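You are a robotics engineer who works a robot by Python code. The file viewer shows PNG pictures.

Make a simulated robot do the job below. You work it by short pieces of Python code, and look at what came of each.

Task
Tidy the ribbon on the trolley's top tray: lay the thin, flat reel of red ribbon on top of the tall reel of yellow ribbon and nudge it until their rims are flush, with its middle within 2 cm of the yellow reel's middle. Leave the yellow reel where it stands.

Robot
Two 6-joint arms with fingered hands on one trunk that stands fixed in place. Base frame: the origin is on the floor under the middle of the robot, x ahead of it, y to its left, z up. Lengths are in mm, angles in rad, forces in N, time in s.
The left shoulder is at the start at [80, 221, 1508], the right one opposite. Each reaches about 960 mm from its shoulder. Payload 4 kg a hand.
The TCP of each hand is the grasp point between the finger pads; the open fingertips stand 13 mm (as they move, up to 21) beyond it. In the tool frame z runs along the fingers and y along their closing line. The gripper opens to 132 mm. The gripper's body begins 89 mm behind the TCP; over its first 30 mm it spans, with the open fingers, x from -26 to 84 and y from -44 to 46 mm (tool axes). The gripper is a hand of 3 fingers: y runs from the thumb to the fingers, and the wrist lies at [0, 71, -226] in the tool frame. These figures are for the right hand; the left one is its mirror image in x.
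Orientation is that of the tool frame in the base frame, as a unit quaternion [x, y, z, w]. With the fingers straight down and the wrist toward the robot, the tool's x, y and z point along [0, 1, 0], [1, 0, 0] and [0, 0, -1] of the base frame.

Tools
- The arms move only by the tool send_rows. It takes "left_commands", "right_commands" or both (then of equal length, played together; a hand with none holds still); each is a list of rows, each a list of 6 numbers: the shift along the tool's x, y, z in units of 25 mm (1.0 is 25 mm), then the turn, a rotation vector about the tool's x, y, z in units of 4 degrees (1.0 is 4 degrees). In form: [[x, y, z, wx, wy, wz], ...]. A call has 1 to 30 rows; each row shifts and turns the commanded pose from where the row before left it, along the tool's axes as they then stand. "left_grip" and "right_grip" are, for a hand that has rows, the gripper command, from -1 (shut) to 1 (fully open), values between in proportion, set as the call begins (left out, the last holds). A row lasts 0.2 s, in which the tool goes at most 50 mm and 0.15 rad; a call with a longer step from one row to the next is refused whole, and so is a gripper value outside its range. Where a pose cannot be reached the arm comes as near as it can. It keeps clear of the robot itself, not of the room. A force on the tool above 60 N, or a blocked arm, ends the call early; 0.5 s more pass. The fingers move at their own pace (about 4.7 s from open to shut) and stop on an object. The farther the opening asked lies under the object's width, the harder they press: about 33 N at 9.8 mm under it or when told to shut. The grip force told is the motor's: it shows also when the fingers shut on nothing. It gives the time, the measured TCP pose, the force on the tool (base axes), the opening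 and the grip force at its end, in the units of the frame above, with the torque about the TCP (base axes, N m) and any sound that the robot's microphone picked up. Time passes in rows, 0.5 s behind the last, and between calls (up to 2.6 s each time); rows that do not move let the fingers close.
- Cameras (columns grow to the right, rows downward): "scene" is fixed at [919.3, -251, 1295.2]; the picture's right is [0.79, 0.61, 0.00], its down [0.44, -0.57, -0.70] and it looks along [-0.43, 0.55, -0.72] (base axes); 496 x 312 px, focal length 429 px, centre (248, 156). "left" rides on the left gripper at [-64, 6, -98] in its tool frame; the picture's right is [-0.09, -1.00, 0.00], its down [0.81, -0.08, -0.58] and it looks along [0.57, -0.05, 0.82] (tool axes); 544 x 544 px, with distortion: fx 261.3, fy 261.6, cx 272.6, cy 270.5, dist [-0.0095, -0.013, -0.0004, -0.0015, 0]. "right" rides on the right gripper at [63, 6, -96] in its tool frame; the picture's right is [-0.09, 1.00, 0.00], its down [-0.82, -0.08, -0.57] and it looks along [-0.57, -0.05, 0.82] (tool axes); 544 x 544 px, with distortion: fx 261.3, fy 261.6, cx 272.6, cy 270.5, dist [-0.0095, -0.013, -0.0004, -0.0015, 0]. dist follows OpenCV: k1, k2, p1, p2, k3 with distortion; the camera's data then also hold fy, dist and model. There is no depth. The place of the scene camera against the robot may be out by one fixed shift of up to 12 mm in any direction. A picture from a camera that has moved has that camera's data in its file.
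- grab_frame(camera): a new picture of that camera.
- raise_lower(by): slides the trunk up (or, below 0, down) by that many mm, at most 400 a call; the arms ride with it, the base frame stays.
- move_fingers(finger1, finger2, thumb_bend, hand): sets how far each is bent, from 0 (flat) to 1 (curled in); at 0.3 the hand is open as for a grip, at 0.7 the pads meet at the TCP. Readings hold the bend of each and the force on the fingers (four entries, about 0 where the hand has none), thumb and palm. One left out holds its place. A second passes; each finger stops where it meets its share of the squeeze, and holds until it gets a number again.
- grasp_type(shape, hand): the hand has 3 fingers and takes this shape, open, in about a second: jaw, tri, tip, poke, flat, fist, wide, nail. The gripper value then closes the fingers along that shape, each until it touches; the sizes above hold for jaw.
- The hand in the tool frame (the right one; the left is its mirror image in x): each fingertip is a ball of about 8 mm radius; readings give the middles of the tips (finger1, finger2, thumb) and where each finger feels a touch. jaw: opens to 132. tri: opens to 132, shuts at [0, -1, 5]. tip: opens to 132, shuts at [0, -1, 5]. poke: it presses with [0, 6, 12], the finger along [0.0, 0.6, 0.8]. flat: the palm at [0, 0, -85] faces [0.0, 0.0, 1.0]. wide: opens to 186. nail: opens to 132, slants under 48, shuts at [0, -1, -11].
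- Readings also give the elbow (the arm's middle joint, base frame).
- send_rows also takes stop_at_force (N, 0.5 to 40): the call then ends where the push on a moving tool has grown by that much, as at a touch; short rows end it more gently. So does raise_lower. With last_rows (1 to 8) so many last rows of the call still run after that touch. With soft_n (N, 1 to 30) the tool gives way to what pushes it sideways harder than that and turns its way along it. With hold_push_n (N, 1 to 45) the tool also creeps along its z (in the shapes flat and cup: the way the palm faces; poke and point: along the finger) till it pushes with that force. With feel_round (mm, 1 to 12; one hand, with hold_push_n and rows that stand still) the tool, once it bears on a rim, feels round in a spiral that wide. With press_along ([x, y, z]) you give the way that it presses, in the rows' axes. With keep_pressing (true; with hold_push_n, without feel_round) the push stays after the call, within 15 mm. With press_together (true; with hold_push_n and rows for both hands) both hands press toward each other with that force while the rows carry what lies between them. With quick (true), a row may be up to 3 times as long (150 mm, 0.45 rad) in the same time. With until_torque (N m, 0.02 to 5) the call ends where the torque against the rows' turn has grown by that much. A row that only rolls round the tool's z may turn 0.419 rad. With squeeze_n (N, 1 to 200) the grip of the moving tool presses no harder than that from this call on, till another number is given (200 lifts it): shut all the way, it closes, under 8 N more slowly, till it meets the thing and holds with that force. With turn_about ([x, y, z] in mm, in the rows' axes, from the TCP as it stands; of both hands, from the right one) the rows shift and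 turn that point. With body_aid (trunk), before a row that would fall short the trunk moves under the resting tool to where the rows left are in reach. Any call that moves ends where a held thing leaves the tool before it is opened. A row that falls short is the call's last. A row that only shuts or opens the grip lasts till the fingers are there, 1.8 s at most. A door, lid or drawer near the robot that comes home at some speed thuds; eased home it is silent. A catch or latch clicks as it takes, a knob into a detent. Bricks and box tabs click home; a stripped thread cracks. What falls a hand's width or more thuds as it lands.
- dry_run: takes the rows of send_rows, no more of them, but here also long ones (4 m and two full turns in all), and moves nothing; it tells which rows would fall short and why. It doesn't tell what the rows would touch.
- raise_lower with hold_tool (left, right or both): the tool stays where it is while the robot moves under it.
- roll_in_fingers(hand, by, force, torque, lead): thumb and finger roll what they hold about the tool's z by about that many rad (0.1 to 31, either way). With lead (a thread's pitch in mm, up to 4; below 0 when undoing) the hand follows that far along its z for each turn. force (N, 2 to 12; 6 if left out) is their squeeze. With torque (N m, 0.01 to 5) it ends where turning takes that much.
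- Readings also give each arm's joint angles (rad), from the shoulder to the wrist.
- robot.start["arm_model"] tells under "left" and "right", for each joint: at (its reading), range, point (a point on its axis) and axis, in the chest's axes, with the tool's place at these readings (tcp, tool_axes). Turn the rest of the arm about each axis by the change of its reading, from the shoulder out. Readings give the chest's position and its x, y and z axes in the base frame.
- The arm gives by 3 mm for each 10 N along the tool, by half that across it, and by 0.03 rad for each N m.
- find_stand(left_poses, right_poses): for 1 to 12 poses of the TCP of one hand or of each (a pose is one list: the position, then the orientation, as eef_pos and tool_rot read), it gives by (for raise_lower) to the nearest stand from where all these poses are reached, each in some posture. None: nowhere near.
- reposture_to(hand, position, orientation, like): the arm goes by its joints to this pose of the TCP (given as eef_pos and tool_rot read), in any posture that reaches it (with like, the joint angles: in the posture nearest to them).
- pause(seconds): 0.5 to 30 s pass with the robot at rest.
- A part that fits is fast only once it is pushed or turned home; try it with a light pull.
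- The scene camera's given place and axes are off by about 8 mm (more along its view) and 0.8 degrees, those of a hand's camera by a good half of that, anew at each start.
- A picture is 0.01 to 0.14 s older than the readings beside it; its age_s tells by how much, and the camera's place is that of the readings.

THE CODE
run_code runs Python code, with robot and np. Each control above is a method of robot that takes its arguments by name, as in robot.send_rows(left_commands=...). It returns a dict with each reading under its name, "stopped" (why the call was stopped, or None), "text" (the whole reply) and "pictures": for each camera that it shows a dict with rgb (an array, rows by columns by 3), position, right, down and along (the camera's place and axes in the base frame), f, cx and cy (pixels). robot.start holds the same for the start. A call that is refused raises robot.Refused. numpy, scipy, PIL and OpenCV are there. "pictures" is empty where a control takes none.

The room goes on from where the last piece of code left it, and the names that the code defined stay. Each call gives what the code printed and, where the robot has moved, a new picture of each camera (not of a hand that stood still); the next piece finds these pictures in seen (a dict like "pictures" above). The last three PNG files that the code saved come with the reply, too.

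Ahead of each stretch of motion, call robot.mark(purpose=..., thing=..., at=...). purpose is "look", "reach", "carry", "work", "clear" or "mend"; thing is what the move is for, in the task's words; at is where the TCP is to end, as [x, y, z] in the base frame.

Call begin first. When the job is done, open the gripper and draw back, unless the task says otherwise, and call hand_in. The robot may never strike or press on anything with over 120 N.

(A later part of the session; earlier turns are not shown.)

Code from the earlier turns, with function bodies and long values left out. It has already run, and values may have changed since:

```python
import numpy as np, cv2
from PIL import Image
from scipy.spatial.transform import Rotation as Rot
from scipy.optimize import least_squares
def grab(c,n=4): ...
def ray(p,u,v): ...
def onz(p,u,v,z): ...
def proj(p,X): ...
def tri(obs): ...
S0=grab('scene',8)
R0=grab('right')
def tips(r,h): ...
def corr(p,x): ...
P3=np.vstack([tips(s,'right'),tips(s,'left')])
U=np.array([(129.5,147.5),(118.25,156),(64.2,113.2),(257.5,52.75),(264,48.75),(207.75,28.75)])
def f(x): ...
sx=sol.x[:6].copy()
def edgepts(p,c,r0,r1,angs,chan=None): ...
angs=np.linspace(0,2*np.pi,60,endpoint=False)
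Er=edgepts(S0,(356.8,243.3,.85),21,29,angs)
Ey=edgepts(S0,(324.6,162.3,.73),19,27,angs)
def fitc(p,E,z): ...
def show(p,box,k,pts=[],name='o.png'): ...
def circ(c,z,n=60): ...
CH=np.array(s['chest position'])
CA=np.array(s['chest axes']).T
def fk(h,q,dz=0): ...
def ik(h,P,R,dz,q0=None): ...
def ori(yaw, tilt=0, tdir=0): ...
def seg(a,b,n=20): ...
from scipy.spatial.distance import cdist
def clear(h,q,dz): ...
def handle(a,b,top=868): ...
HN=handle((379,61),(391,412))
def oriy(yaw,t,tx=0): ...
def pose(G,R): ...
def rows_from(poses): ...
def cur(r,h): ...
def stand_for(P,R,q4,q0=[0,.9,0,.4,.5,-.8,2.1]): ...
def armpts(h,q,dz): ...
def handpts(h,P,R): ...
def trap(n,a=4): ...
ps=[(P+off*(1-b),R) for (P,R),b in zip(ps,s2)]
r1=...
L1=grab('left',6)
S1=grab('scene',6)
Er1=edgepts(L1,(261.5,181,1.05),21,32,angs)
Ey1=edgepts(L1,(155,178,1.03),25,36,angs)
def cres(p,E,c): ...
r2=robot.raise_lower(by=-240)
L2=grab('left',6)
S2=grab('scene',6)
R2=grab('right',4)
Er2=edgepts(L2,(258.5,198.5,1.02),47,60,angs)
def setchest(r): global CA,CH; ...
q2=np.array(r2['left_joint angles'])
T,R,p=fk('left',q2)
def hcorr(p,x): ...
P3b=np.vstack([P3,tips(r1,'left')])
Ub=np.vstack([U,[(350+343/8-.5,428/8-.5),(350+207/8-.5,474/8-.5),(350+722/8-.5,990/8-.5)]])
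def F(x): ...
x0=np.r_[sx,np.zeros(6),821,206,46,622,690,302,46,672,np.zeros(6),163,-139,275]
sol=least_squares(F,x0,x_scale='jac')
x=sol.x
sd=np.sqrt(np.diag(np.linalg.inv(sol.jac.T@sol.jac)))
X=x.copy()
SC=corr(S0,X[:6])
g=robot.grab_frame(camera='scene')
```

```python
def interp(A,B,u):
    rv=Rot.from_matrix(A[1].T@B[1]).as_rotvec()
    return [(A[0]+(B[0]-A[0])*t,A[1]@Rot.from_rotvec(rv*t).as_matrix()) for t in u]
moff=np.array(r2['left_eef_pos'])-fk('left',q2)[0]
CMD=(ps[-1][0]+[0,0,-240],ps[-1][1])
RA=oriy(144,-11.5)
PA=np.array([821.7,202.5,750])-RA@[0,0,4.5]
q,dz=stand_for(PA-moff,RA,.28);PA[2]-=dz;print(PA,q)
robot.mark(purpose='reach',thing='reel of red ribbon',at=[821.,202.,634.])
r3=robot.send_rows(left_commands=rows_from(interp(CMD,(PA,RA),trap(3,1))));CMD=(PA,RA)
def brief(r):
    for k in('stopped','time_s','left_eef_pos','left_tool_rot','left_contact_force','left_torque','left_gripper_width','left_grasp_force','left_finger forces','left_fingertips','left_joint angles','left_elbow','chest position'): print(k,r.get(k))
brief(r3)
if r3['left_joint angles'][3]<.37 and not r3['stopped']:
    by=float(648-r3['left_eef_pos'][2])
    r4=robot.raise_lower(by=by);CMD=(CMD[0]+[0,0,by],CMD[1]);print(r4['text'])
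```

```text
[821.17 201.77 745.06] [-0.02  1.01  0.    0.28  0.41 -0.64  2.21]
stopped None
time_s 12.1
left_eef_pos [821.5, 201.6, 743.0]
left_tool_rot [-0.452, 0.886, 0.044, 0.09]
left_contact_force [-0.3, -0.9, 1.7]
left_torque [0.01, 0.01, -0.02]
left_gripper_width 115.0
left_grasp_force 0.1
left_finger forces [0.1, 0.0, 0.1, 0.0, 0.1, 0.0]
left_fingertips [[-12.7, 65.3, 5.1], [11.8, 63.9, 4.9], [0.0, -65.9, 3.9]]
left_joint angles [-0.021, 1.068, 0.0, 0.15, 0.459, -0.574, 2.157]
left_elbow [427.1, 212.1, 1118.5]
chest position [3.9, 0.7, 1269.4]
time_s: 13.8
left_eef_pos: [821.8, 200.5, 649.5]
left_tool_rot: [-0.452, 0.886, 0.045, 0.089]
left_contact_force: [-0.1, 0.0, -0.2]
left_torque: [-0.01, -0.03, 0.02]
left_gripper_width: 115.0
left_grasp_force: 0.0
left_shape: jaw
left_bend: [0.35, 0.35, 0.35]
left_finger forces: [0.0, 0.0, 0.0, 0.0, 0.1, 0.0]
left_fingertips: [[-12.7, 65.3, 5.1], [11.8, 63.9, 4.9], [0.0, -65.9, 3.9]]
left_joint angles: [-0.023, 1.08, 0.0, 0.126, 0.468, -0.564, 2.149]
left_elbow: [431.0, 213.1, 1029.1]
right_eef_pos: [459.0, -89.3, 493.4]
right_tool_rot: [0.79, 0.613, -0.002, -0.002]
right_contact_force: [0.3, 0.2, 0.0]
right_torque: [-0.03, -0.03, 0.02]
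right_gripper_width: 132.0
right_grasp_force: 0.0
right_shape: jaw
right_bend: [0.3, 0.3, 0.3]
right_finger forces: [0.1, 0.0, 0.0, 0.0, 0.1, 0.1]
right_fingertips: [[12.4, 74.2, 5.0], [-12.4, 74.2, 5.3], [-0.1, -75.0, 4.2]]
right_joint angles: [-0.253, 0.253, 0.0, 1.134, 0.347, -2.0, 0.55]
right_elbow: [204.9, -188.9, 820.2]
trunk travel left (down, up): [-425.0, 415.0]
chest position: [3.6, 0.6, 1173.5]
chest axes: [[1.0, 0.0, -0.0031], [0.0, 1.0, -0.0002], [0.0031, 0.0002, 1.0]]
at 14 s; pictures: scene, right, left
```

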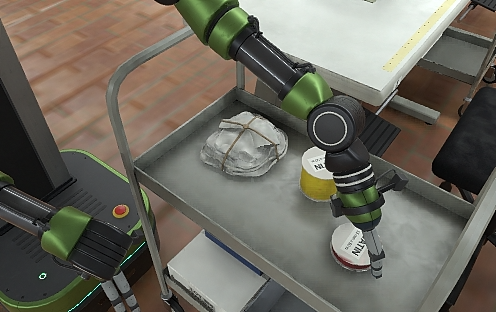

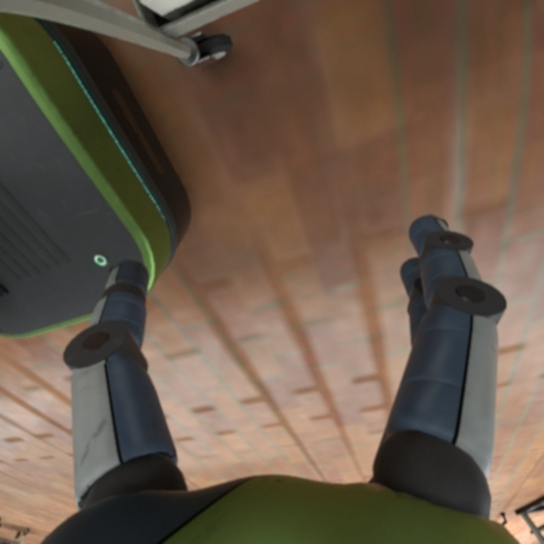

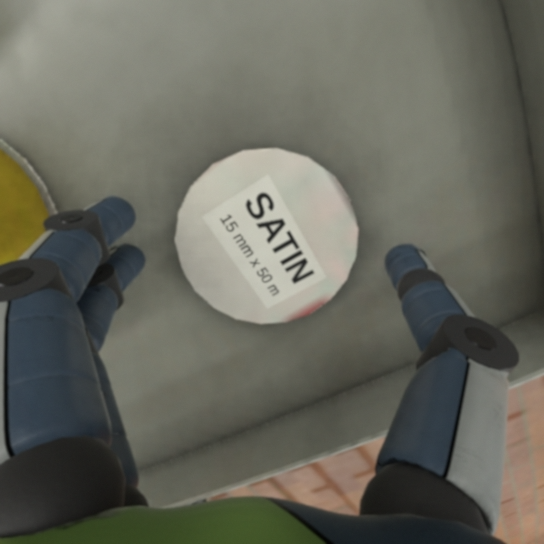

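```python
L4=grab('left',6);S4=grab('scene',6)
Er4=edgepts(L4,(266.5,236,.96),83,99,angs)
show(L4,(80,130,460,340),3,[Er4,proj(hcorr(L4,X[6:12]),tips(r4,'left'))],'l.png')
show(S4,(310,190,410,290),9,[proj(SC,tips(r4,'left'))],'s.png')
print(L4['position'],L2['position'],L1['position'])
def F2(x):
    l4=hcorr(L4,x[6:12]);l4['position']=l4['position']+x[29:32]
    return np.r_[F(x[:29]),cres(l4,Er4,x[12:16])/1.2]
sol=least_squares(F2,np.r_[X,0,0,0],x_scale='jac');x=sol.x;sd=np.sqrt(np.diag(np.linalg.inv(sol.jac.T@sol.jac)))
print(np.degrees(x[:3]),x[3:6],np.degrees(x[6:9]),x[9:12],x[12:20],sd[12:20],x[20:])
print(least_squares(lambda c:np.r_[cres(L1,Er1,c),cres(L2,Er2,c),cres(L4,Er4,c)],[821,206,46,622]).x)
P,R=cur(r4,'left');print(R.T@(np.array([x[12],x[13],P[2]-4.5])-P),tips(r4,'left'),R.T@(L4['position']-P))
```

```text
[841.  240.4 759.3] [842.7 226.8 861.9] [ 845.5  225.5 1100.5]
[-0.16 -0.28 -0.38] [ 1.6   0.66 -1.6 ] [-0.28  0.18 -0.38] [3.24 0.96 1.75] [821.69 201.62  44.79 633.92 694.25 293.96  44.78 684.36] [1.14 2.1  0.28 3.06 1.37 2.38 0.27 2.75] [  -0.69    0.13   -0.08    0.82   -0.35   -0.01  160.84 -137.75  267.91    0.08    0.51   -1.16]
[820.66 206.5   43.88 639.53]
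[0.07 0.75 4.58] [[776.84 249.73 646.98]
 [763.85 229.43 642.31]
 [875.61 162.44 645.72]] [-64.51   7.8  -98.97]
at 14 s; pictures: l.png, s.png
```

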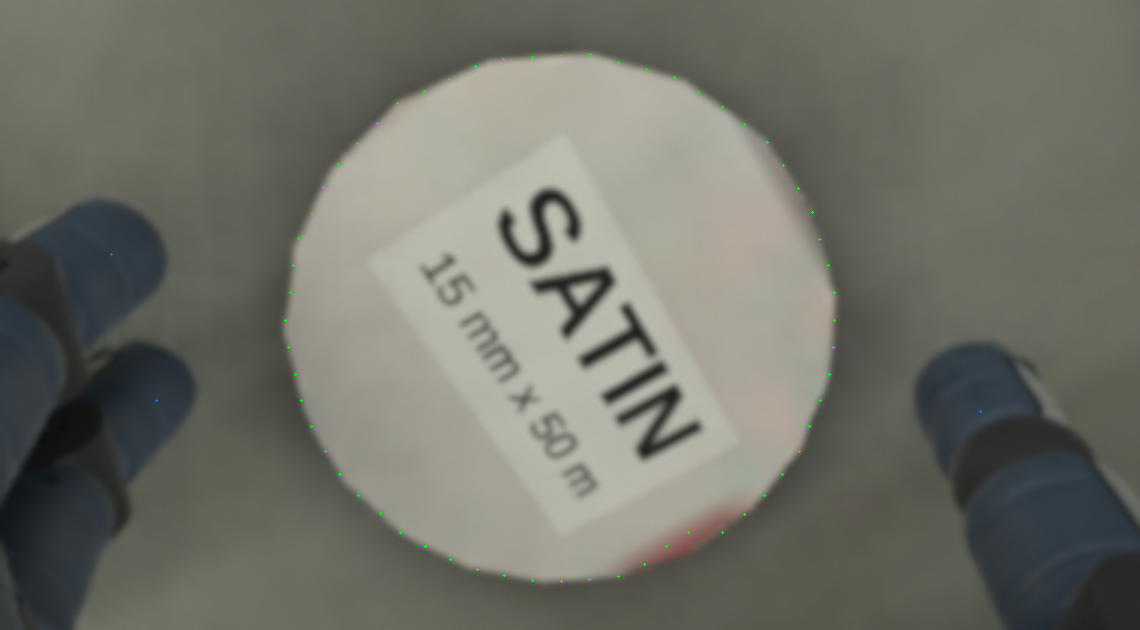

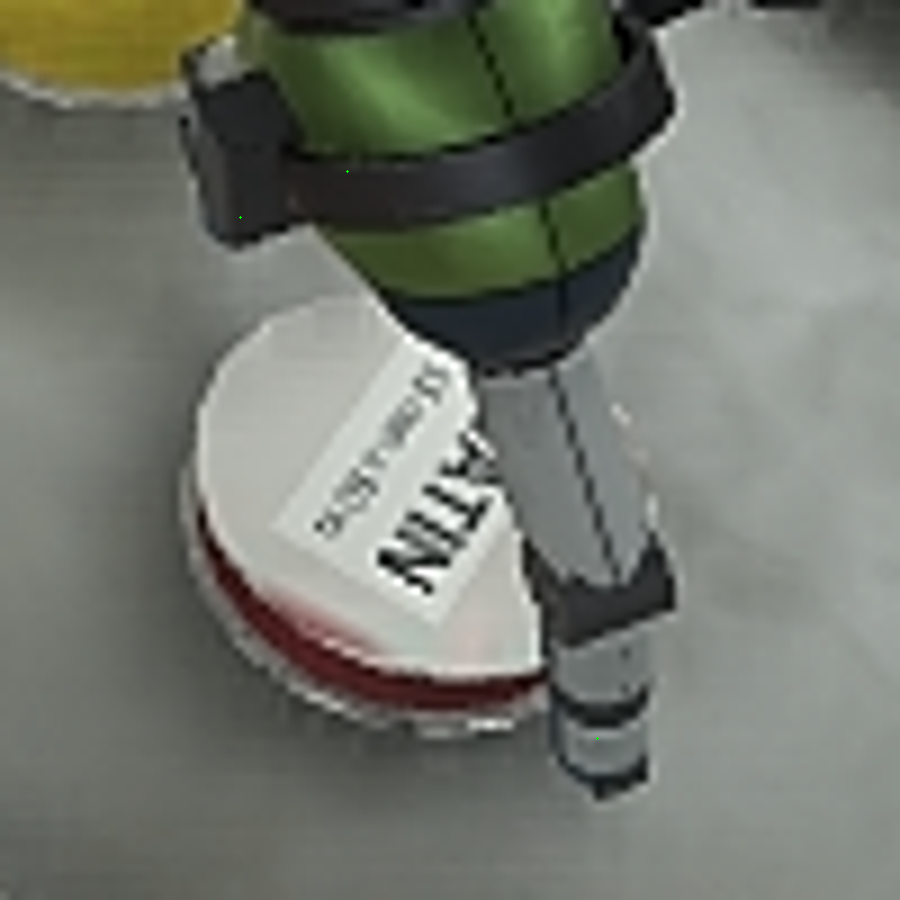

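```python
X=x[:29].copy();SC=corr(S0,X[:6])
robot.mark(purpose='reach',thing='reel of red ribbon',at=[821.,202.,633.])
r5=robot.raise_lower(by=-16,stop_at_force=4);brief(r5)
if not r5['stopped'] and np.linalg.norm(r5['left_contact_force'])<4:
    CMD=(CMD[0]+[0,0,-16],CMD[1])
    r6=robot.send_rows(left_commands=[[0]*6],left_grip=0.1,squeeze_n=12);print(r6['text'])
```

```text
stopped None
time_s 15.5
left_eef_pos [820.8, 200.4, 632.4]
left_tool_rot [-0.452, 0.887, 0.046, 0.087]
left_contact_force [-0.2, -0.2, 0.2]
left_torque [0.01, -0.03, -0.01]
left_gripper_width 115.0
left_grasp_force 0.1
left_finger forces [0.1, 0.0, 0.0, 0.0, 0.0, 0.0]
left_fingertips [[-12.7, 65.3, 5.1], [11.8, 63.9, 4.9], [0.0, -65.9, 3.9]]
left_joint angles [-0.023, 1.079, 0.0, 0.133, 0.461, -0.571, 2.155]
left_elbow [427.4, 212.6, 1010.3]
chest position [3.0, 0.2, 1155.8]
time_s: 16.9
left_eef_pos: [820.5, 201.9, 632.8]
left_tool_rot: [-0.452, 0.886, 0.046, 0.088]
left_contact_force: [0.3, 0.0, 0.6]
left_mean force: [0.05, -0.12, 0.0]
left_torque: [0.03, 0.01, 0.01]
left_gripper_width: 81.5
left_grasp_force: 11.9
left_shape: jaw
left_bend: [0.45, 0.44, 0.46]
left_finger forces: [5.4, 6.6, 0.1, 0.0, 12.2, 0.0]
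left_fingertips: [[-12.1, 49.9, 4.3], [11.8, 51.4, 5.0], [-0.5, -49.3, 3.7]]
left_touch: [[-10.3, 43.9, 5.0], [11.0, 44.5, 4.9], [-0.7, -43.2, 3.4]]
left_joint angles: [-0.021, 1.079, 0.0, 0.133, 0.463, -0.571, 2.154]
left_elbow: [427.4, 212.6, 1010.3]
right_eef_pos: [459.4, -88.6, 476.8]
right_tool_rot: [0.79, 0.613, -0.003, -0.001]
right_contact_force: [-0.2, -0.4, 1.0]
right_mean force: [0.15, -0.17, 0.02]
right_torque: [-0.01, 0.03, -0.03]
right_gripper_width: 132.0
right_grasp_force: 0.0
right_shape: jaw
right_bend: [0.3, 0.3, 0.3]
right_finger forces: [0.0, 0.0, 0.0, 0.1, 0.0, 0.1]
right_fingertips: [[12.4, 74.2, 5.0], [-12.4, 74.2, 5.3], [-0.1, -75.0, 4.2]]
right_joint angles: [-0.251, 0.255, 0.0, 1.133, 0.347, -2.0, 0.55]
right_elbow: [205.9, -188.4, 803.3]
left joints allow a turn about the tool's z of: [0.0, 0.0]
trunk travel left (down, up): [-409.0, 431.0]
chest position: [3.1, 0.3, 1155.8]
chest axes: [[1.0, 0.0, -0.0034], [0.0, 1.0, -0.0003], [0.0034, 0.0003, 1.0]]
at 17 s; pictures: scene, right, left
```

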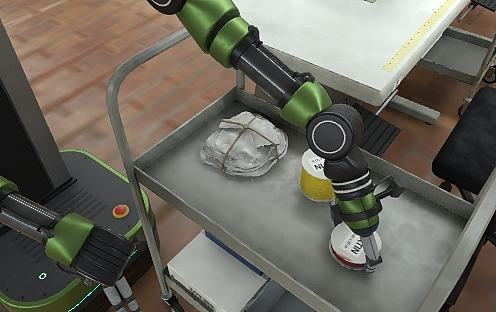

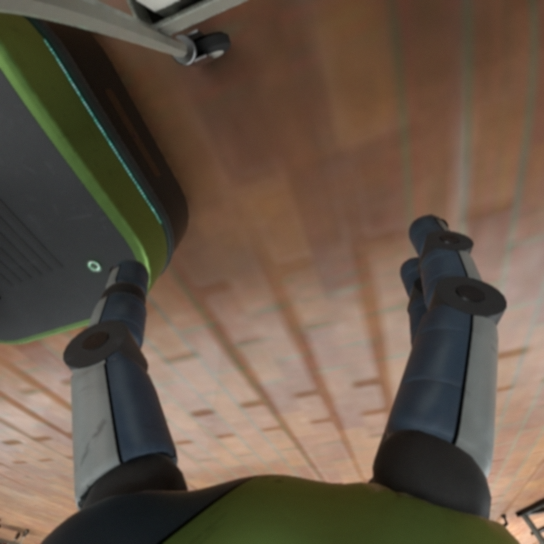

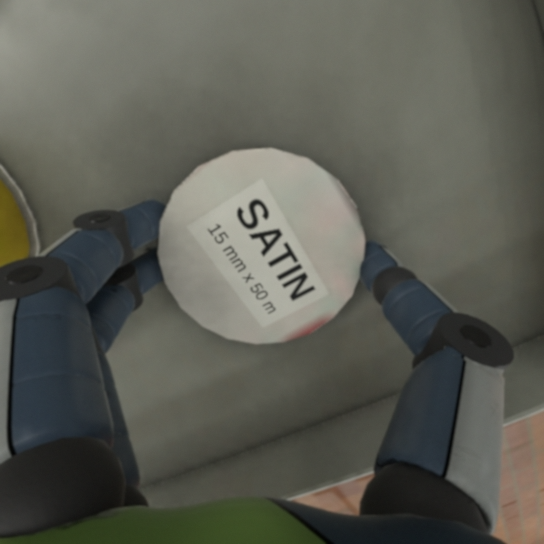

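```python
L6=grab('left',6);S6=grab('scene',4)
Er6=edgepts(L6,(262,246,.945),96,111,angs)
l6=hcorr(L6,X[6:12]);c6=fitc(l6,Er6,X[15]);print(c6)
P6,R6=cur(r6,'left');held=R6.T@(np.array([*c6[0][:2],X[15]])-P6);print(held)
HN=handle((379,66),(391,412),874)
setchest(r6);q6=np.array(r6['left_joint angles']);moff=P6-fk('left',q6)[0];print(moff,CMD[0]-P6)
PY=np.array([X[16],X[17],X[19]+19])-RA@held;print(PY)
for dz in(150,170,190,210,230):
    q,e=ik('left',PY-moff,RA,dz,[.1,.5,0,.8,.5,-.7,2.2]);print(dz,q,round(e,2),cdist(armpts('left',q,dz),HN).min())
show(S1,(280,130,410,290),7,[proj(SC,circ(X[12:15],X[15])),proj(SC,circ(X[16:19],X[19])),proj(SC,circ(X[12:15],615.5)),proj(SC,circ(X[16:19],615.5))])
```

```text
(array([819.08, 200.86,  45.13]), np.float64(0.15800062304617413))
[ 1.42  0.54 -1.43]
[ 1.57  0.99 -2.22] [ 0.67 -0.13  1.26]
[695.67 295.   702.24]
150 [ 0.15  0.45  0.    1.06  0.45 -0.91  2.12] 0.0 65.86350130533805
170 [ 0.15  0.47  0.    0.97  0.47 -0.85  2.09] 0.0 80.85994391251383
190 [ 0.15  0.49  0.    0.88  0.5  -0.79  2.04] 0.0 96.81131267696787
210 [ 0.15  0.52  0.    0.76  0.55 -0.71  1.98] 0.0 114.09348966906967
230 [ 0.15  0.57  0.    0.61  0.62 -0.63  1.89] 0.0 134.03371911170393
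at 17 s; pictures: o.png
```

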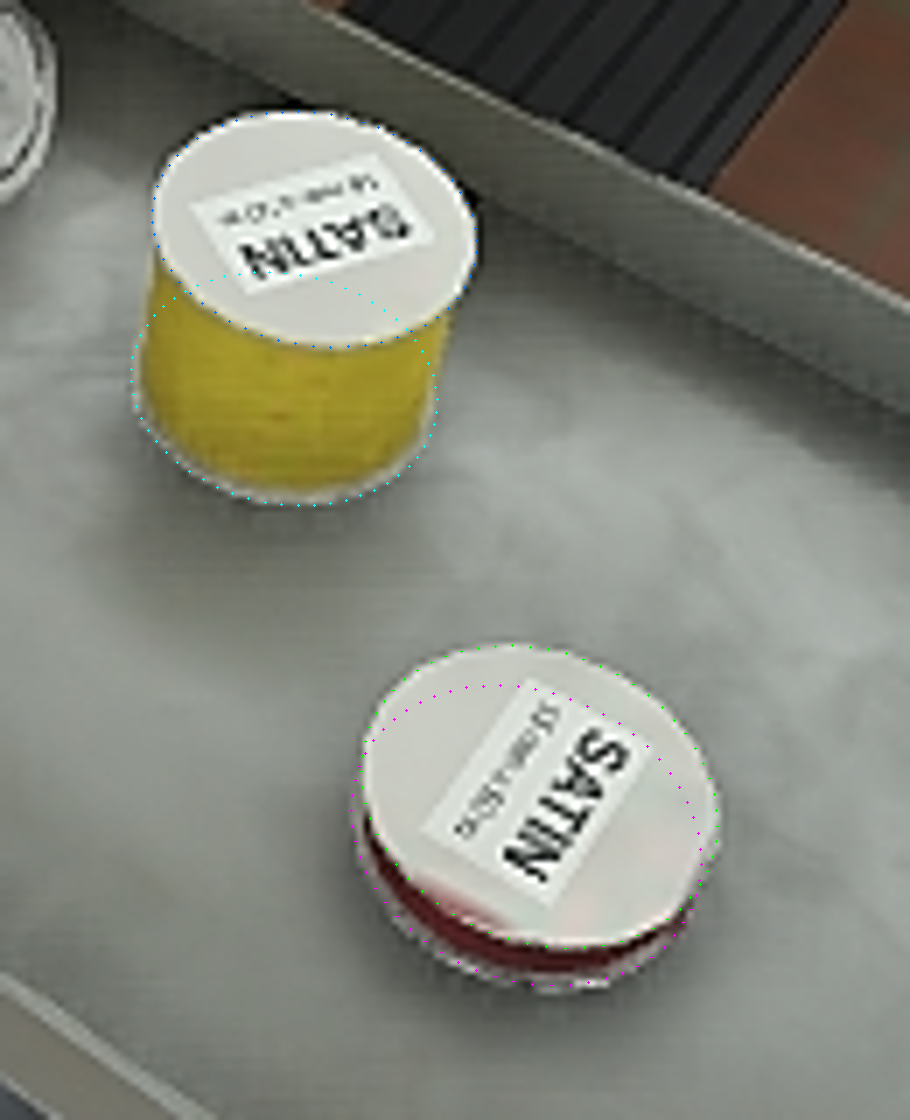

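```python
robot.mark(purpose='carry',thing='reel of red ribbon',at=[float(v) for v in PY])
r7=robot.raise_lower(by=200);CMD=(CMD[0]+[0,0,200],CMD[1]);brief(r7)
L7=grab('left',6);S7=grab('scene',6)
PH=PY+[0,0,22]
setchest(r7)
path=interp(CMD,(PH,RA),trap(10,4))
rc=rows_from(path)
print(robot.dry_run(left_commands=rc)['text'])
for P,R in path:
    q,e=ik('left',P-moff,R,0,[.1,.5,0,.8,.5,-.7,2.2]);print(P,q,round(e,2),round(cdist(armpts('left',q,0),HN).min()))
```

```text
stopped None
time_s 20.1
left_eef_pos [820.6, 202.1, 831.8]
left_tool_rot [-0.452, 0.886, 0.046, 0.088]
left_contact_force [0.4, 0.4, -0.8]
left_torque [0.02, 0.0, 0.02]
left_gripper_width 81.4
left_grasp_force 11.7
left_finger forces [5.4, 6.6, 0.1, 0.0, 12.3, 0.1]
left_fingertips [[-12.1, 49.9, 4.3], [11.8, 51.4, 5.0], [-0.5, -49.3, 3.7]]
left_joint angles [-0.021, 1.068, 0.0, 0.15, 0.457, -0.576, 2.159]
left_elbow [428.1, 214.4, 1209.0]
chest position [5.2, 0.4, 1356.7]
every row is in reach
left fingertips at the last pose, as now bent (base frame): [[659.0, 334.0, 723.0], [645.0, 316.0, 718.0], [733.0, 267.0, 721.0]]
[821.17 201.77 834.06] [-0.02  0.98  0.    0.35  0.4  -0.68  2.23] 0.0 264
[816.84 204.99 830.27] [-0.02  0.93  0.    0.42  0.39 -0.71  2.25] 0.0 250
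[808.19 211.42 822.7 ] [-0.01  0.87  0.    0.52  0.38 -0.75  2.25] 0.0 230
[795.21 221.06 811.34] [ 0.01  0.8   0.    0.62  0.38 -0.78  2.25] 0.0 207
[777.9  233.92 796.19] [ 0.03  0.72  0.    0.72  0.39 -0.81  2.23] 0.0 184
[758.42 248.39 779.15] [ 0.05  0.65  0.    0.8   0.4  -0.82  2.2 ] 0.0 162
[738.95 262.86 762.11] [ 0.08  0.59  0.    0.86  0.42 -0.83  2.17] 0.0 144
[721.63 275.71 746.96] [ 0.11  0.54  0.    0.9   0.45 -0.83  2.13] 0.0 129
[708.65 285.36 735.6 ] [ 0.13  0.5   0.    0.93  0.46 -0.83  2.1 ] 0.0 119
[700.   291.79 728.03] [ 0.14  0.48  0.    0.94  0.48 -0.83  2.08] 0.0 112
[695.67 295.   724.24] [ 0.15  0.47  0.    0.95  0.48 -0.83  2.07] 0.0 108
at 20 s; pictures: scene, right, left
```

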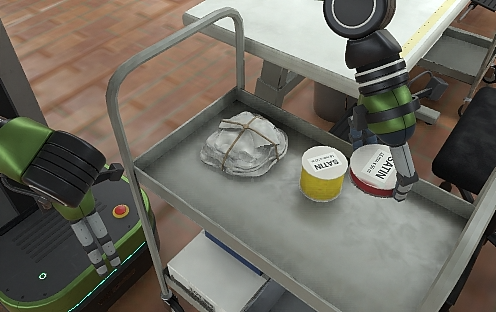

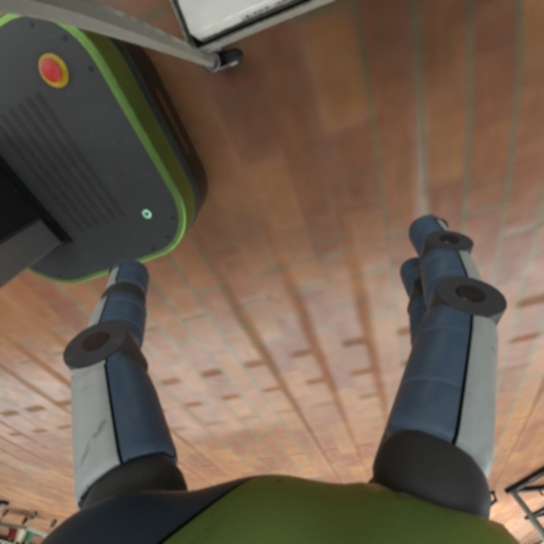

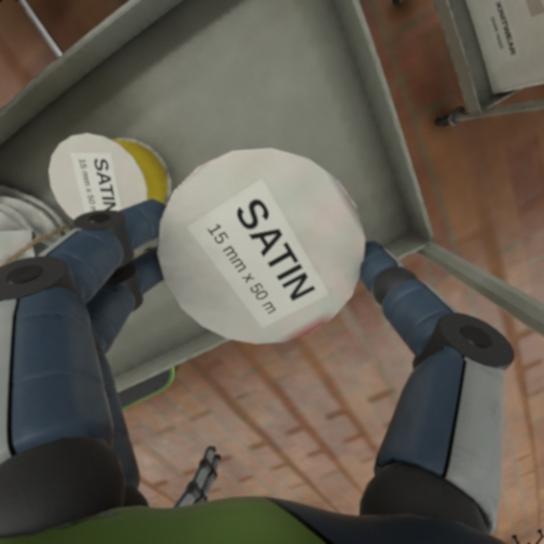

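```python
PH=PY+[0,0,48]
rc=rows_from(interp(CMD,(PH,RA),trap(10,4)))
print(robot.dry_run(left_commands=rc)['text'])
r8=robot.send_rows(left_commands=rc);CMD=(PH,RA);brief(r8);print(PH)
L8=grab('left',6);S8=grab('scene',6)
show(S8,(280,110,380,215),9,[proj(SC,circ(X[16:19],X[19]+19+48)),proj(SC,circ(X[16:19],X[19]+48)),proj(SC,circ(X[16:19],X[19]))],'s.png')
```

```text
every row is in reach
left fingertips at the last pose, as now bent (base frame): [[660.0, 334.0, 749.0], [645.0, 316.0, 744.0], [733.0, 266.0, 747.0]]
stopped None
time_s 23.1
left_eef_pos [692.1, 295.5, 750.0]
left_tool_rot [-0.452, 0.886, 0.046, 0.088]
left_contact_force [-0.3, -1.1, -0.7]
left_torque [0.0, -0.01, -0.02]
left_gripper_width 81.4
left_grasp_force 12.3
left_finger forces [5.4, 6.5, 0.0, 0.0, 12.1, 0.0]
left_fingertips [[-12.1, 49.9, 4.3], [11.8, 51.4, 5.0], [-0.5, -49.3, 3.7]]
left_joint angles [0.15, 0.436, 0.0, 1.07, 0.449, -0.911, 2.122]
left_elbow [271.7, 248.2, 1032.7]
chest position [4.3, 1.0, 1356.7]
[695.67 295.   750.24]
at 23 s; pictures: scene, left, s.png
```

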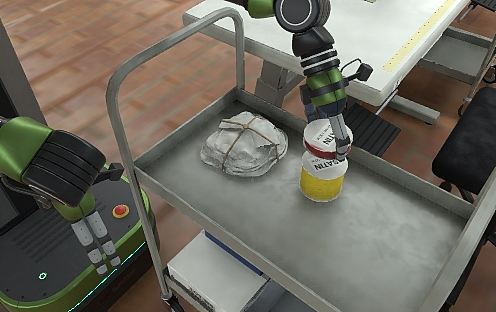

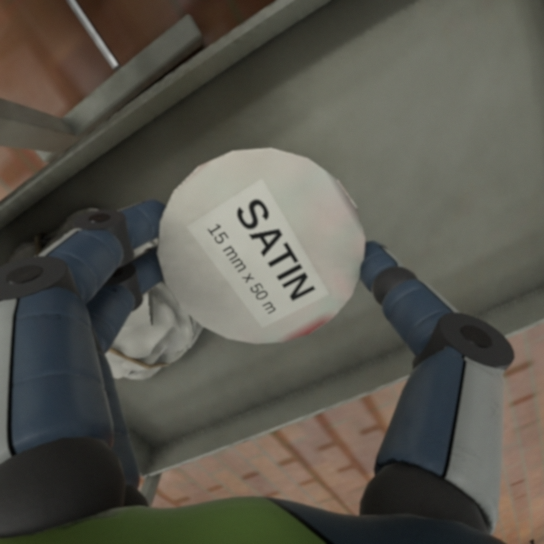

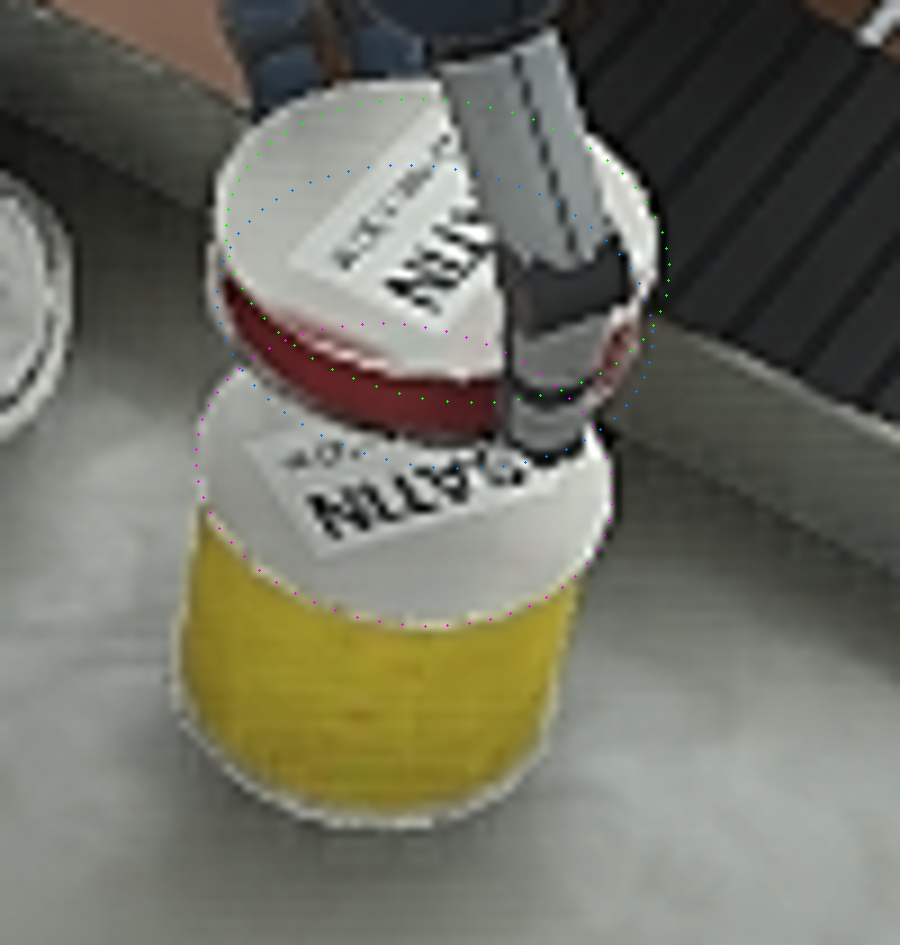

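```python
a8=np.radians(np.r_[np.arange(78,108,5),np.arange(145,165,5),np.arange(185,270,5),np.arange(325,375,5)])
E8=edgepts(S8,(280+437/9-.5,110+228/9-.5,.68),20,28,a8)
P8,R8=cur(r8,'left');top8=P8+R8@held;print(top8,fitc(SC,E8,top8[2]),fitc(SC,Ey,X[19]))
print(L8['position']-L6['position'],P8-P6,L7['position']-L6['position'])
a7=np.radians(np.r_[np.arange(75,108,5),np.arange(145,165,5),np.arange(185,290,5)])
E7=edgepts(S7,(379,167,.72),25,35,a7)
P7,R7=cur(r7,'left');top7=P7+R7@held;print(top7,fitc(SC,E7,top7[2]))
show(S8,(280,110,380,215),9,[E8],'s.png');show(S7,(335,125,425,215),9,[E7],'s2.png')
Ey7=edgepts(L7,(99,183,1.0),40,58,np.radians(np.arange(140,375,5)))
print(fitc(hcorr(L7,X[6:12]),Ey7,X[19]))
```

```text
[690.68 294.46 751.12] (array([689.21, 298.11,  45.06]), np.float64(0.3156383433121661)) (array([694.23, 293.96,  44.73]), np.float64(0.2262835861358674))
[-128.1   95.   118. ] [-128.4   93.6  117.2] [  1.2   0.7 198.9]
[819.18 201.06 832.92] (array([818.96, 204.95,  45.37]), np.float64(0.19553398193307103))
(array([695.05, 292.86,  44.88]), np.float64(0.1373552018163693))
at 23 s; pictures: s.png, s2.png
```

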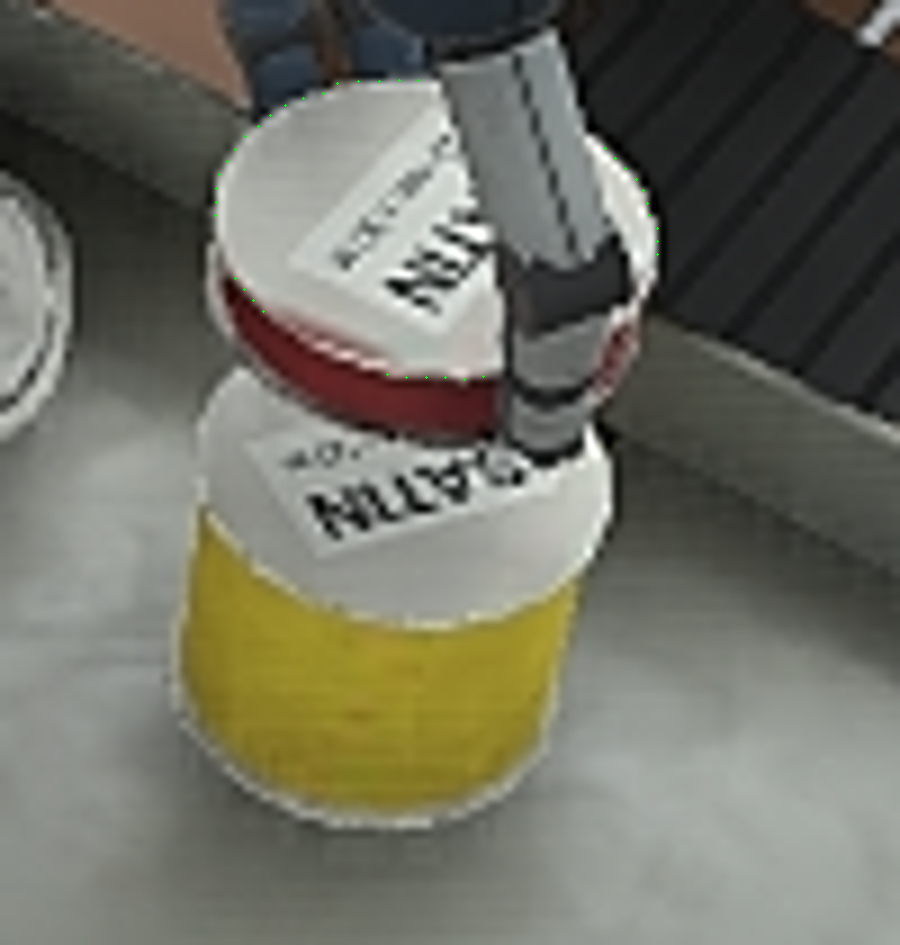

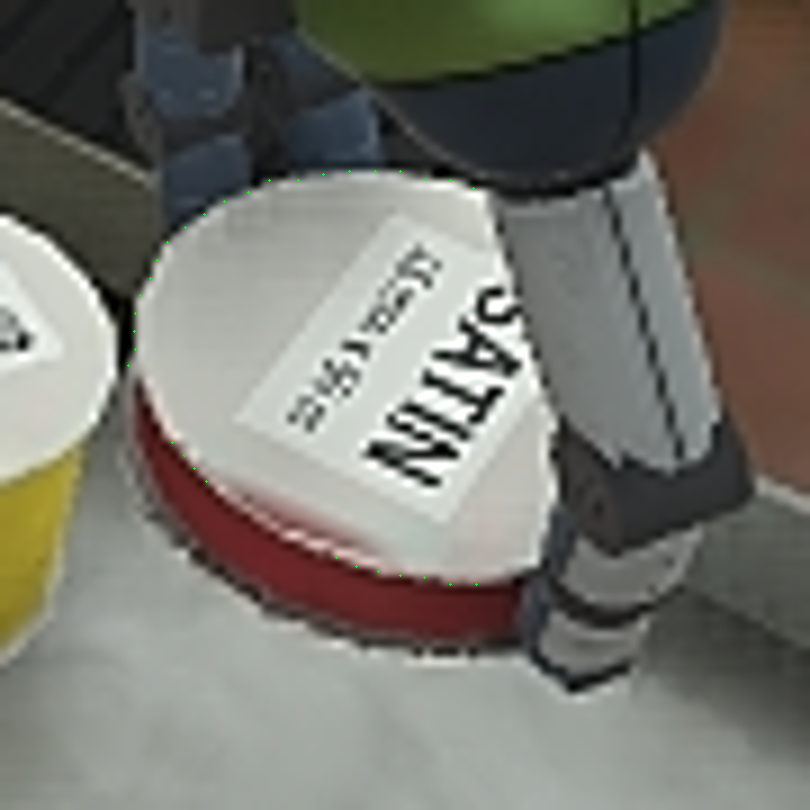

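```python
PN=CMD[0]+[4.5,-3,-43]
robot.mark(purpose='carry',thing='reel of red ribbon',at=[696.5,292.5,702.])
r9=robot.send_rows(left_commands=rows_from(interp(CMD,(PN,RA),trap(5,3))));CMD=(PN,RA);brief(r9)
L9=grab('left',4);S9=grab('scene',8)
P9,R9=cur(r9,'left');top9=P9+R9@held
c=proj(SC,top9)[0]
E9=edgepts(S9,(c[0],c[1]+.7,.71),19.5,27,a8);print(top9,fitc(SC,E9,top9[2]),L9['position']-L6['position'],P9-P6)
show(S9,(285,120,365,210),11,[E9,proj(SC,circ(X[16:19],X[19]))],'s.png')
```

```text
stopped None
time_s 24.6
left_eef_pos [696.4, 292.3, 708.0]
left_tool_rot [-0.452, 0.886, 0.046, 0.088]
left_contact_force [-0.1, 0.3, -0.2]
left_torque [0.03, 0.0, 0.01]
left_gripper_width 81.4
left_grasp_force 12.3
left_finger forces [5.5, 6.7, 0.1, 0.0, 12.3, 0.1]
left_fingertips [[-12.1, 49.9, 4.3], [11.8, 51.4, 5.0], [-0.5, -49.3, 3.7]]
left_joint angles [0.141, 0.494, 0.0, 0.848, 0.513, -0.761, 2.03]
left_elbow [291.4, 251.1, 1044.2]
chest position [4.5, 1.0, 1356.7]
[694.98 291.26 709.12] (array([694.  , 292.9 ,  45.14]), np.float64(0.24945956531978908)) [-123.2   91.3   75.3] [-124.1   90.4   75.2]
at 25 s; pictures: scene, left, s.png
```

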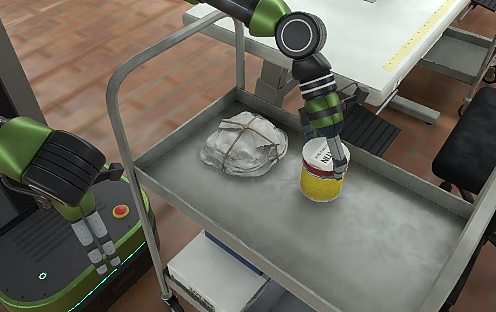

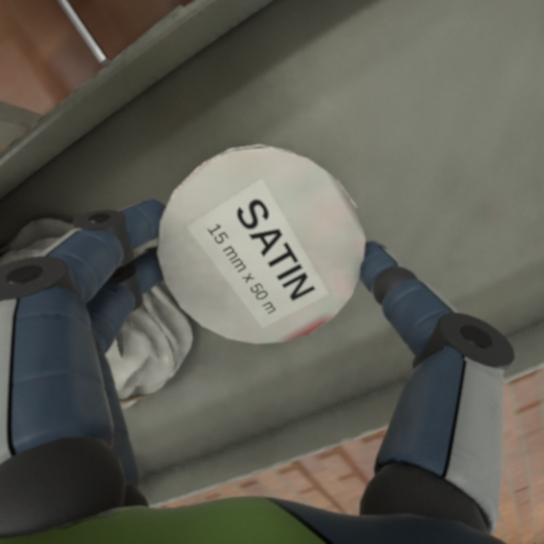

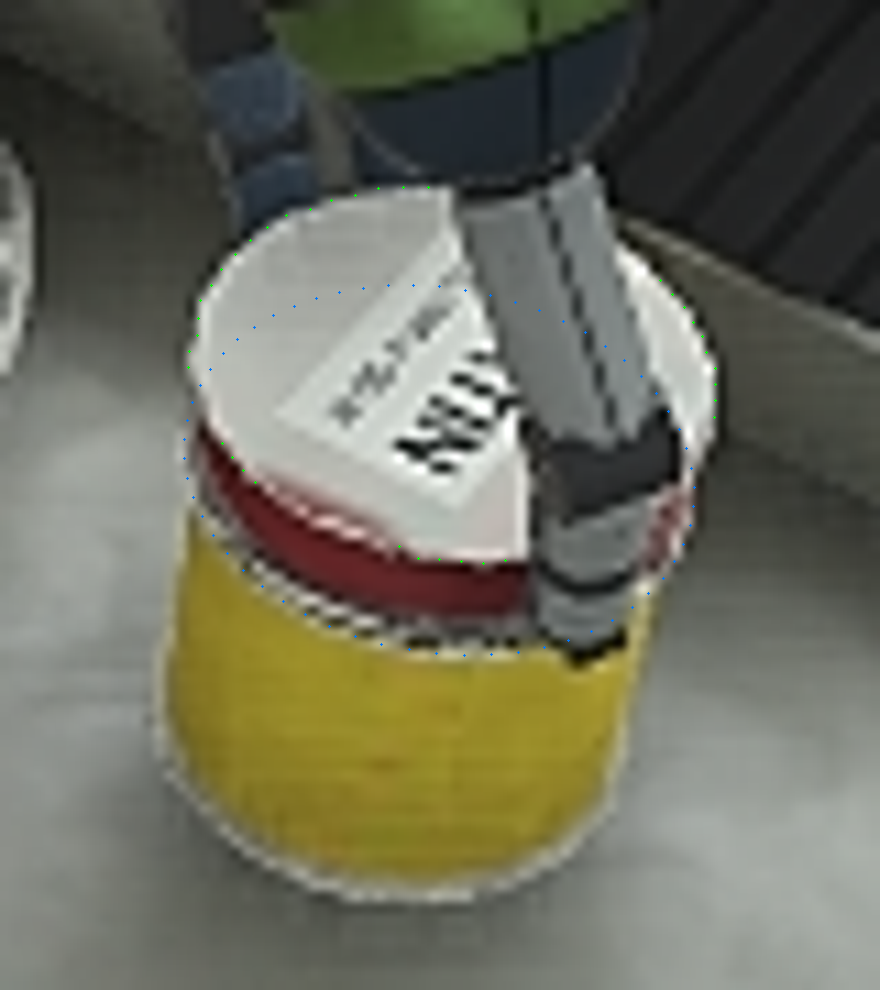

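```python
pp=[(CMD[0]+np.array([.4,1.2,0])*min(1,i/3)+[0,0,-i],RA) for i in range(12)]
r10=robot.send_rows(left_commands=rows_from(pp),stop_at_force=2.5);print(r10['text'])
L10=grab('left',4);S10=grab('scene',8)
P10,R10=cur(r10,'left');top10=P10+R10@held
c=proj(SC,top10)[0]
E10=edgepts(S10,(c[0],c[1]+.7,.71),19.5,27,a8);print(top10,fitc(SC,E10,top10[2]))
show(S10,(285,120,365,210),11,[E10,proj(SC,circ(X[16:19],X[19]))],'s.png')
show(L10,(130,120,400,370),4,[Er6],'l.png')
```

```text
time_s: 26.8
left_eef_pos: [698.2, 291.4, 702.6]
left_tool_rot: [-0.452, 0.886, 0.046, 0.088]
left_contact_force: [-1.6, -0.1, 0.1]
left_torque: [0.03, 0.05, 0.03]
left_gripper_width: 81.2
left_grasp_force: 11.4
left_shape: jaw
left_bend: [0.45, 0.44, 0.47]
left_finger forces: [5.7, 6.7, 0.0, 0.0, 12.2, 0.0]
left_fingertips: [[-12.1, 49.9, 4.3], [11.8, 51.4, 5.0], [-0.5, -49.3, 3.7]]
left_touch: [[-10.1, 43.4, 5.9], [11.4, 45.4, 5.2], [-0.1, -42.7, 4.3]]
left_joint angles: [0.141, 0.508, 0.0, 0.812, 0.522, -0.742, 2.016]
left_elbow: [293.0, 250.3, 1048.9]
right_eef_pos: [458.9, -88.5, 677.0]
right_tool_rot: [0.79, 0.613, -0.003, -0.001]
right_contact_force: [-1.0, 0.3, -0.6]
right_torque: [0.01, -0.02, 0.0]
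right_gripper_width: 132.0
right_grasp_force: 0.1
right_shape: jaw
right_bend: [0.3, 0.3, 0.3]
right_finger forces: [0.1, 0.0, 0.1, 0.1, 0.0, 0.0]
right_fingertips: [[12.4, 74.2, 5.0], [-12.4, 74.2, 5.3], [-0.1, -75.0, 4.2]]
right_joint angles: [-0.251, 0.255, 0.0, 1.133, 0.347, -2.0, 0.55]
right_elbow: [209.8, -188.8, 1005.4]
left joints allow a turn about the tool's z of: [0.698, -0.524]
trunk travel left (down, up): [-610.0, 230.0]
chest position: [4.2, 1.0, 1356.7]
chest axes: [[1.0, 0.0001, -0.0027], [-0.0001, 1.0, -0.0005], [0.0027, 0.0005, 1.0]]
stopped in row 8 (left hand): the force on the tool changed by as much as was asked; the commanded pose now lies on the row's line, as far along as the tool got
[696.78 290.36 703.72] (array([694.87, 293.96,  45.15]), np.float64(0.16269469905903122))
at 27 s; pictures: scene, left, s.png, l.png
```

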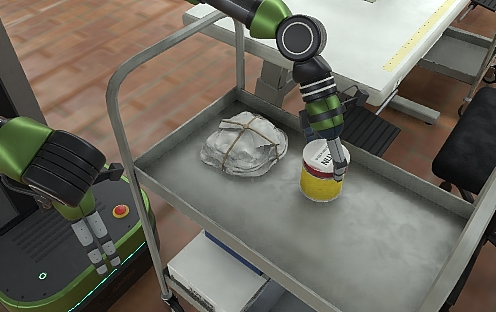

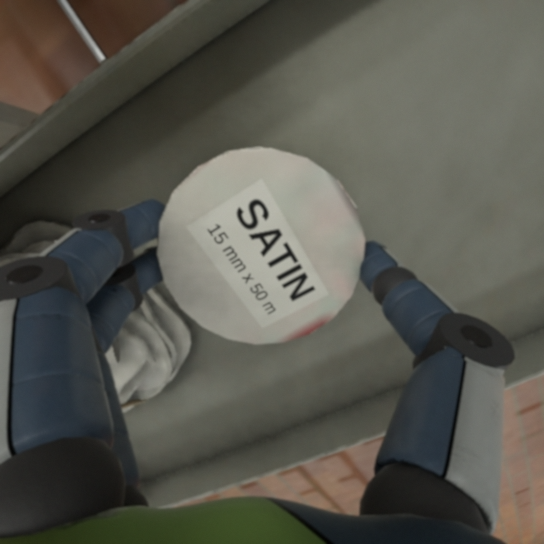

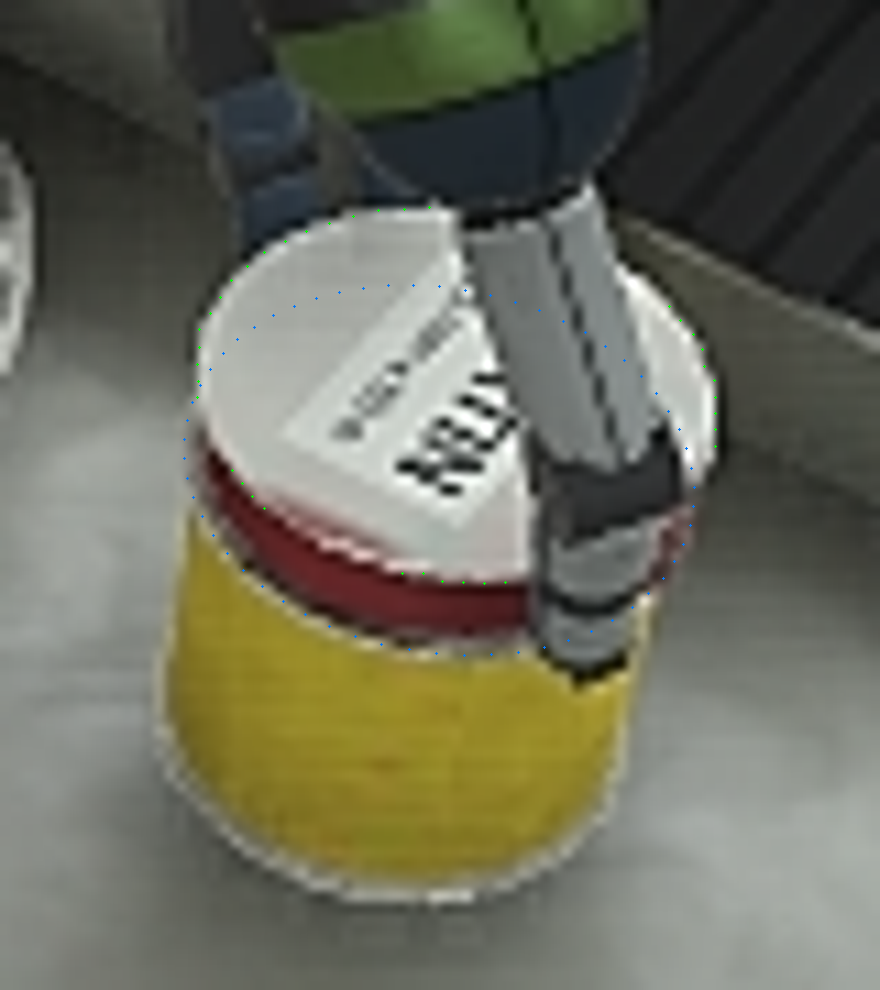

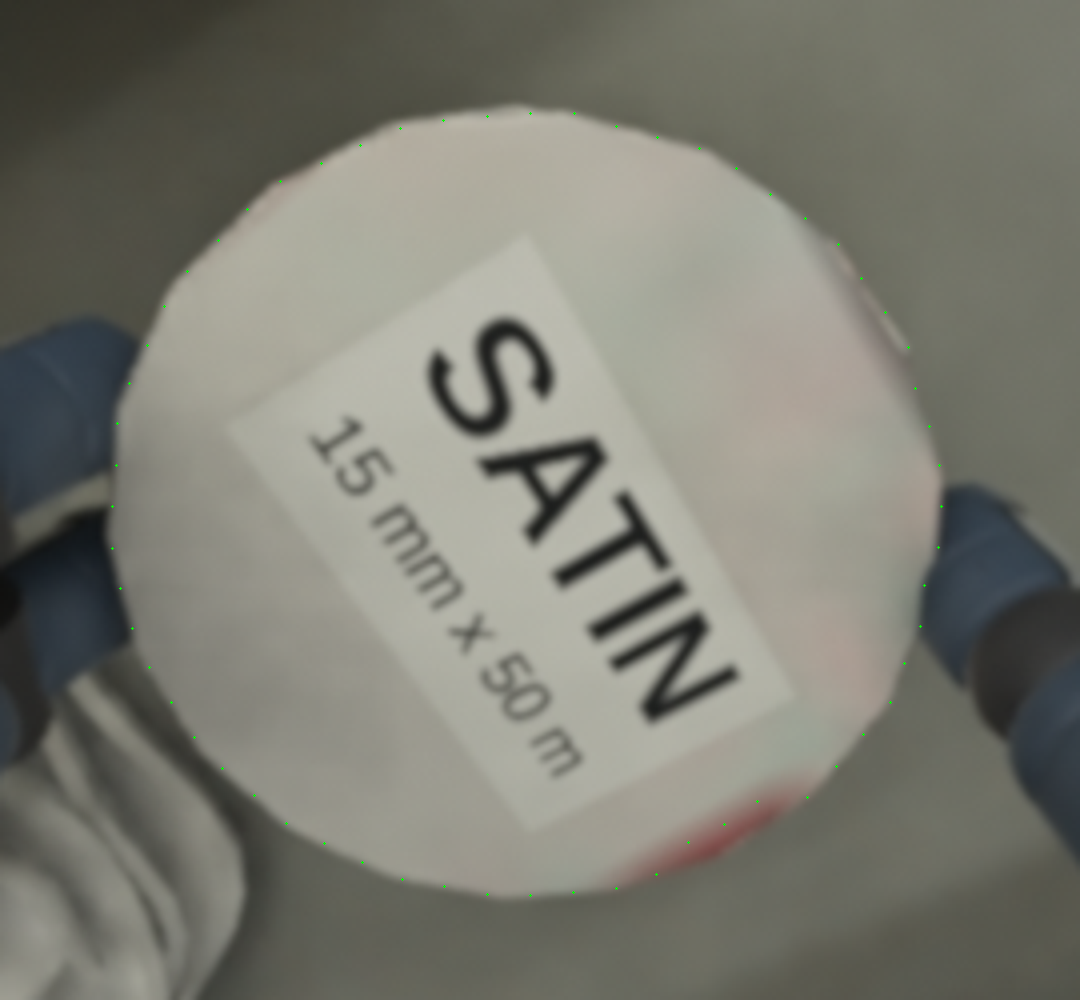

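```python
setchest(r10)
PE=P10+[15,10,130]
path=interp((P10,RA),(PE,RA),trap(8,4))
cl=[round(cdist(armpts('left',ik('left',P-moff,R,0,r10['left_joint angles'])[0],0),HN).min()) for P,R in path];print(cl)
robot.mark(purpose='clear',thing='reel of red ribbon',at=[float(v) for v in PE])
r11=robot.send_rows(left_commands=[[0]*6],left_grip=0.75);brief(r11)
if r11['left_gripper_width']>105 and min(cl)>90:
    r12=robot.send_rows(left_commands=rows_from(path),left_grip=1);print(r12['text'])
    L12=grab('left',6);S12=grab('scene',8)
    c=proj(SC,top10)[0]
    E12=edgepts(S12,(c[0],c[1]-.3,.71),19.5,27,angs);print('red',fitc(SC,E12,X[19]+18.5),'yellow at start',X[16:20])
    show(S12,(285,120,365,210),11,[E12,proj(SC,circ(X[16:19],X[19])),proj(SC,circ(X[16:19],615.5))],'s.png')
    l12=hcorr(L12,X[6:12])
    show(L12,(170,120,350,300),5,[proj(l12,circ(X[16:19],X[19]+18.5))],'l.png')
    Image.fromarray(np.clip(3*abs(S12['rgb'].astype(int)-S0['rgb']),0,255).astype(np.uint8)).resize((992,624)).save('d.png')
```

```text
[107, 109, 112, 117, 125, 133, 139, 143, 144]
stopped None
time_s 28.1
left_eef_pos [697.9, 291.9, 702.3]
left_tool_rot [-0.452, 0.886, 0.046, 0.088]
left_contact_force [0.2, -0.2, -0.1]
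left_torque [-0.03, 0.03, 0.0]
left_gripper_width 114.5
left_grasp_force 0.1
left_finger forces [0.0, 0.1, 0.1, 0.0, 0.0, 0.0]
left_fingertips [[-12.4, 65.8, 4.5], [11.9, 65.7, 4.6], [-0.1, -67.5, 3.5]]
left_joint angles [0.143, 0.504, 0.0, 0.815, 0.525, -0.742, 2.011]
left_elbow [292.9, 253.1, 1047.8]
chest position [4.3, 1.0, 1356.7]
time_s: 30.2
left_eef_pos: [712.4, 303.1, 833.6]
left_tool_rot: [-0.452, 0.886, 0.046, 0.088]
left_contact_force: [-1.0, 0.2, -0.5]
left_torque: [-0.02, -0.02, -0.03]
left_gripper_width: 130.9
left_grasp_force: 0.1
left_shape: jaw
left_bend: [0.3, 0.3, 0.31]
left_finger forces: [0.0, 0.0, 0.0, 0.0, 0.0, 0.0]
left_fingertips: [[-12.1, 73.8, 5.6], [12.1, 73.9, 4.8], [-0.3, -75.1, 4.5]]
left_joint angles: [0.159, 0.487, 0.0, 1.234, 0.4, -1.108, 2.217]
left_elbow: [285.6, 252.0, 1041.8]
right_eef_pos: [458.7, -88.6, 677.1]
right_tool_rot: [0.79, 0.613, -0.003, -0.001]
right_contact_force: [-0.7, -0.3, 0.0]
right_torque: [-0.04, -0.02, 0.0]
right_gripper_width: 132.0
right_grasp_force: 0.1
right_shape: jaw
right_bend: [0.3, 0.3, 0.3]
right_finger forces: [0.0, 0.1, 0.1, 0.1, 0.0, 0.1]
right_fingertips: [[12.4, 74.2, 5.0], [-12.4, 74.2, 5.3], [-0.1, -75.0, 4.2]]
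right_joint angles: [-0.253, 0.255, 0.0, 1.134, 0.347, -2.0, 0.55]
right_elbow: [209.8, -188.8, 1005.4]
left joints allow a turn about the tool's z of: [1.745, -0.524]
trunk travel left (down, up): [-610.0, 230.0]
chest position: [4.3, 0.9, 1356.7]
chest axes: [[1.0, 0.0, -0.0028], [0.0, 1.0, -0.0005], [0.0028, 0.0005, 1.0]]
red (array([694.3 , 294.95,  45.4 ]), np.float64(0.2375105399081221)) yellow at start [694.25 293.96  44.78 684.36]
at 30 s; pictures: scene, left, s.png, l.png, d.png
```

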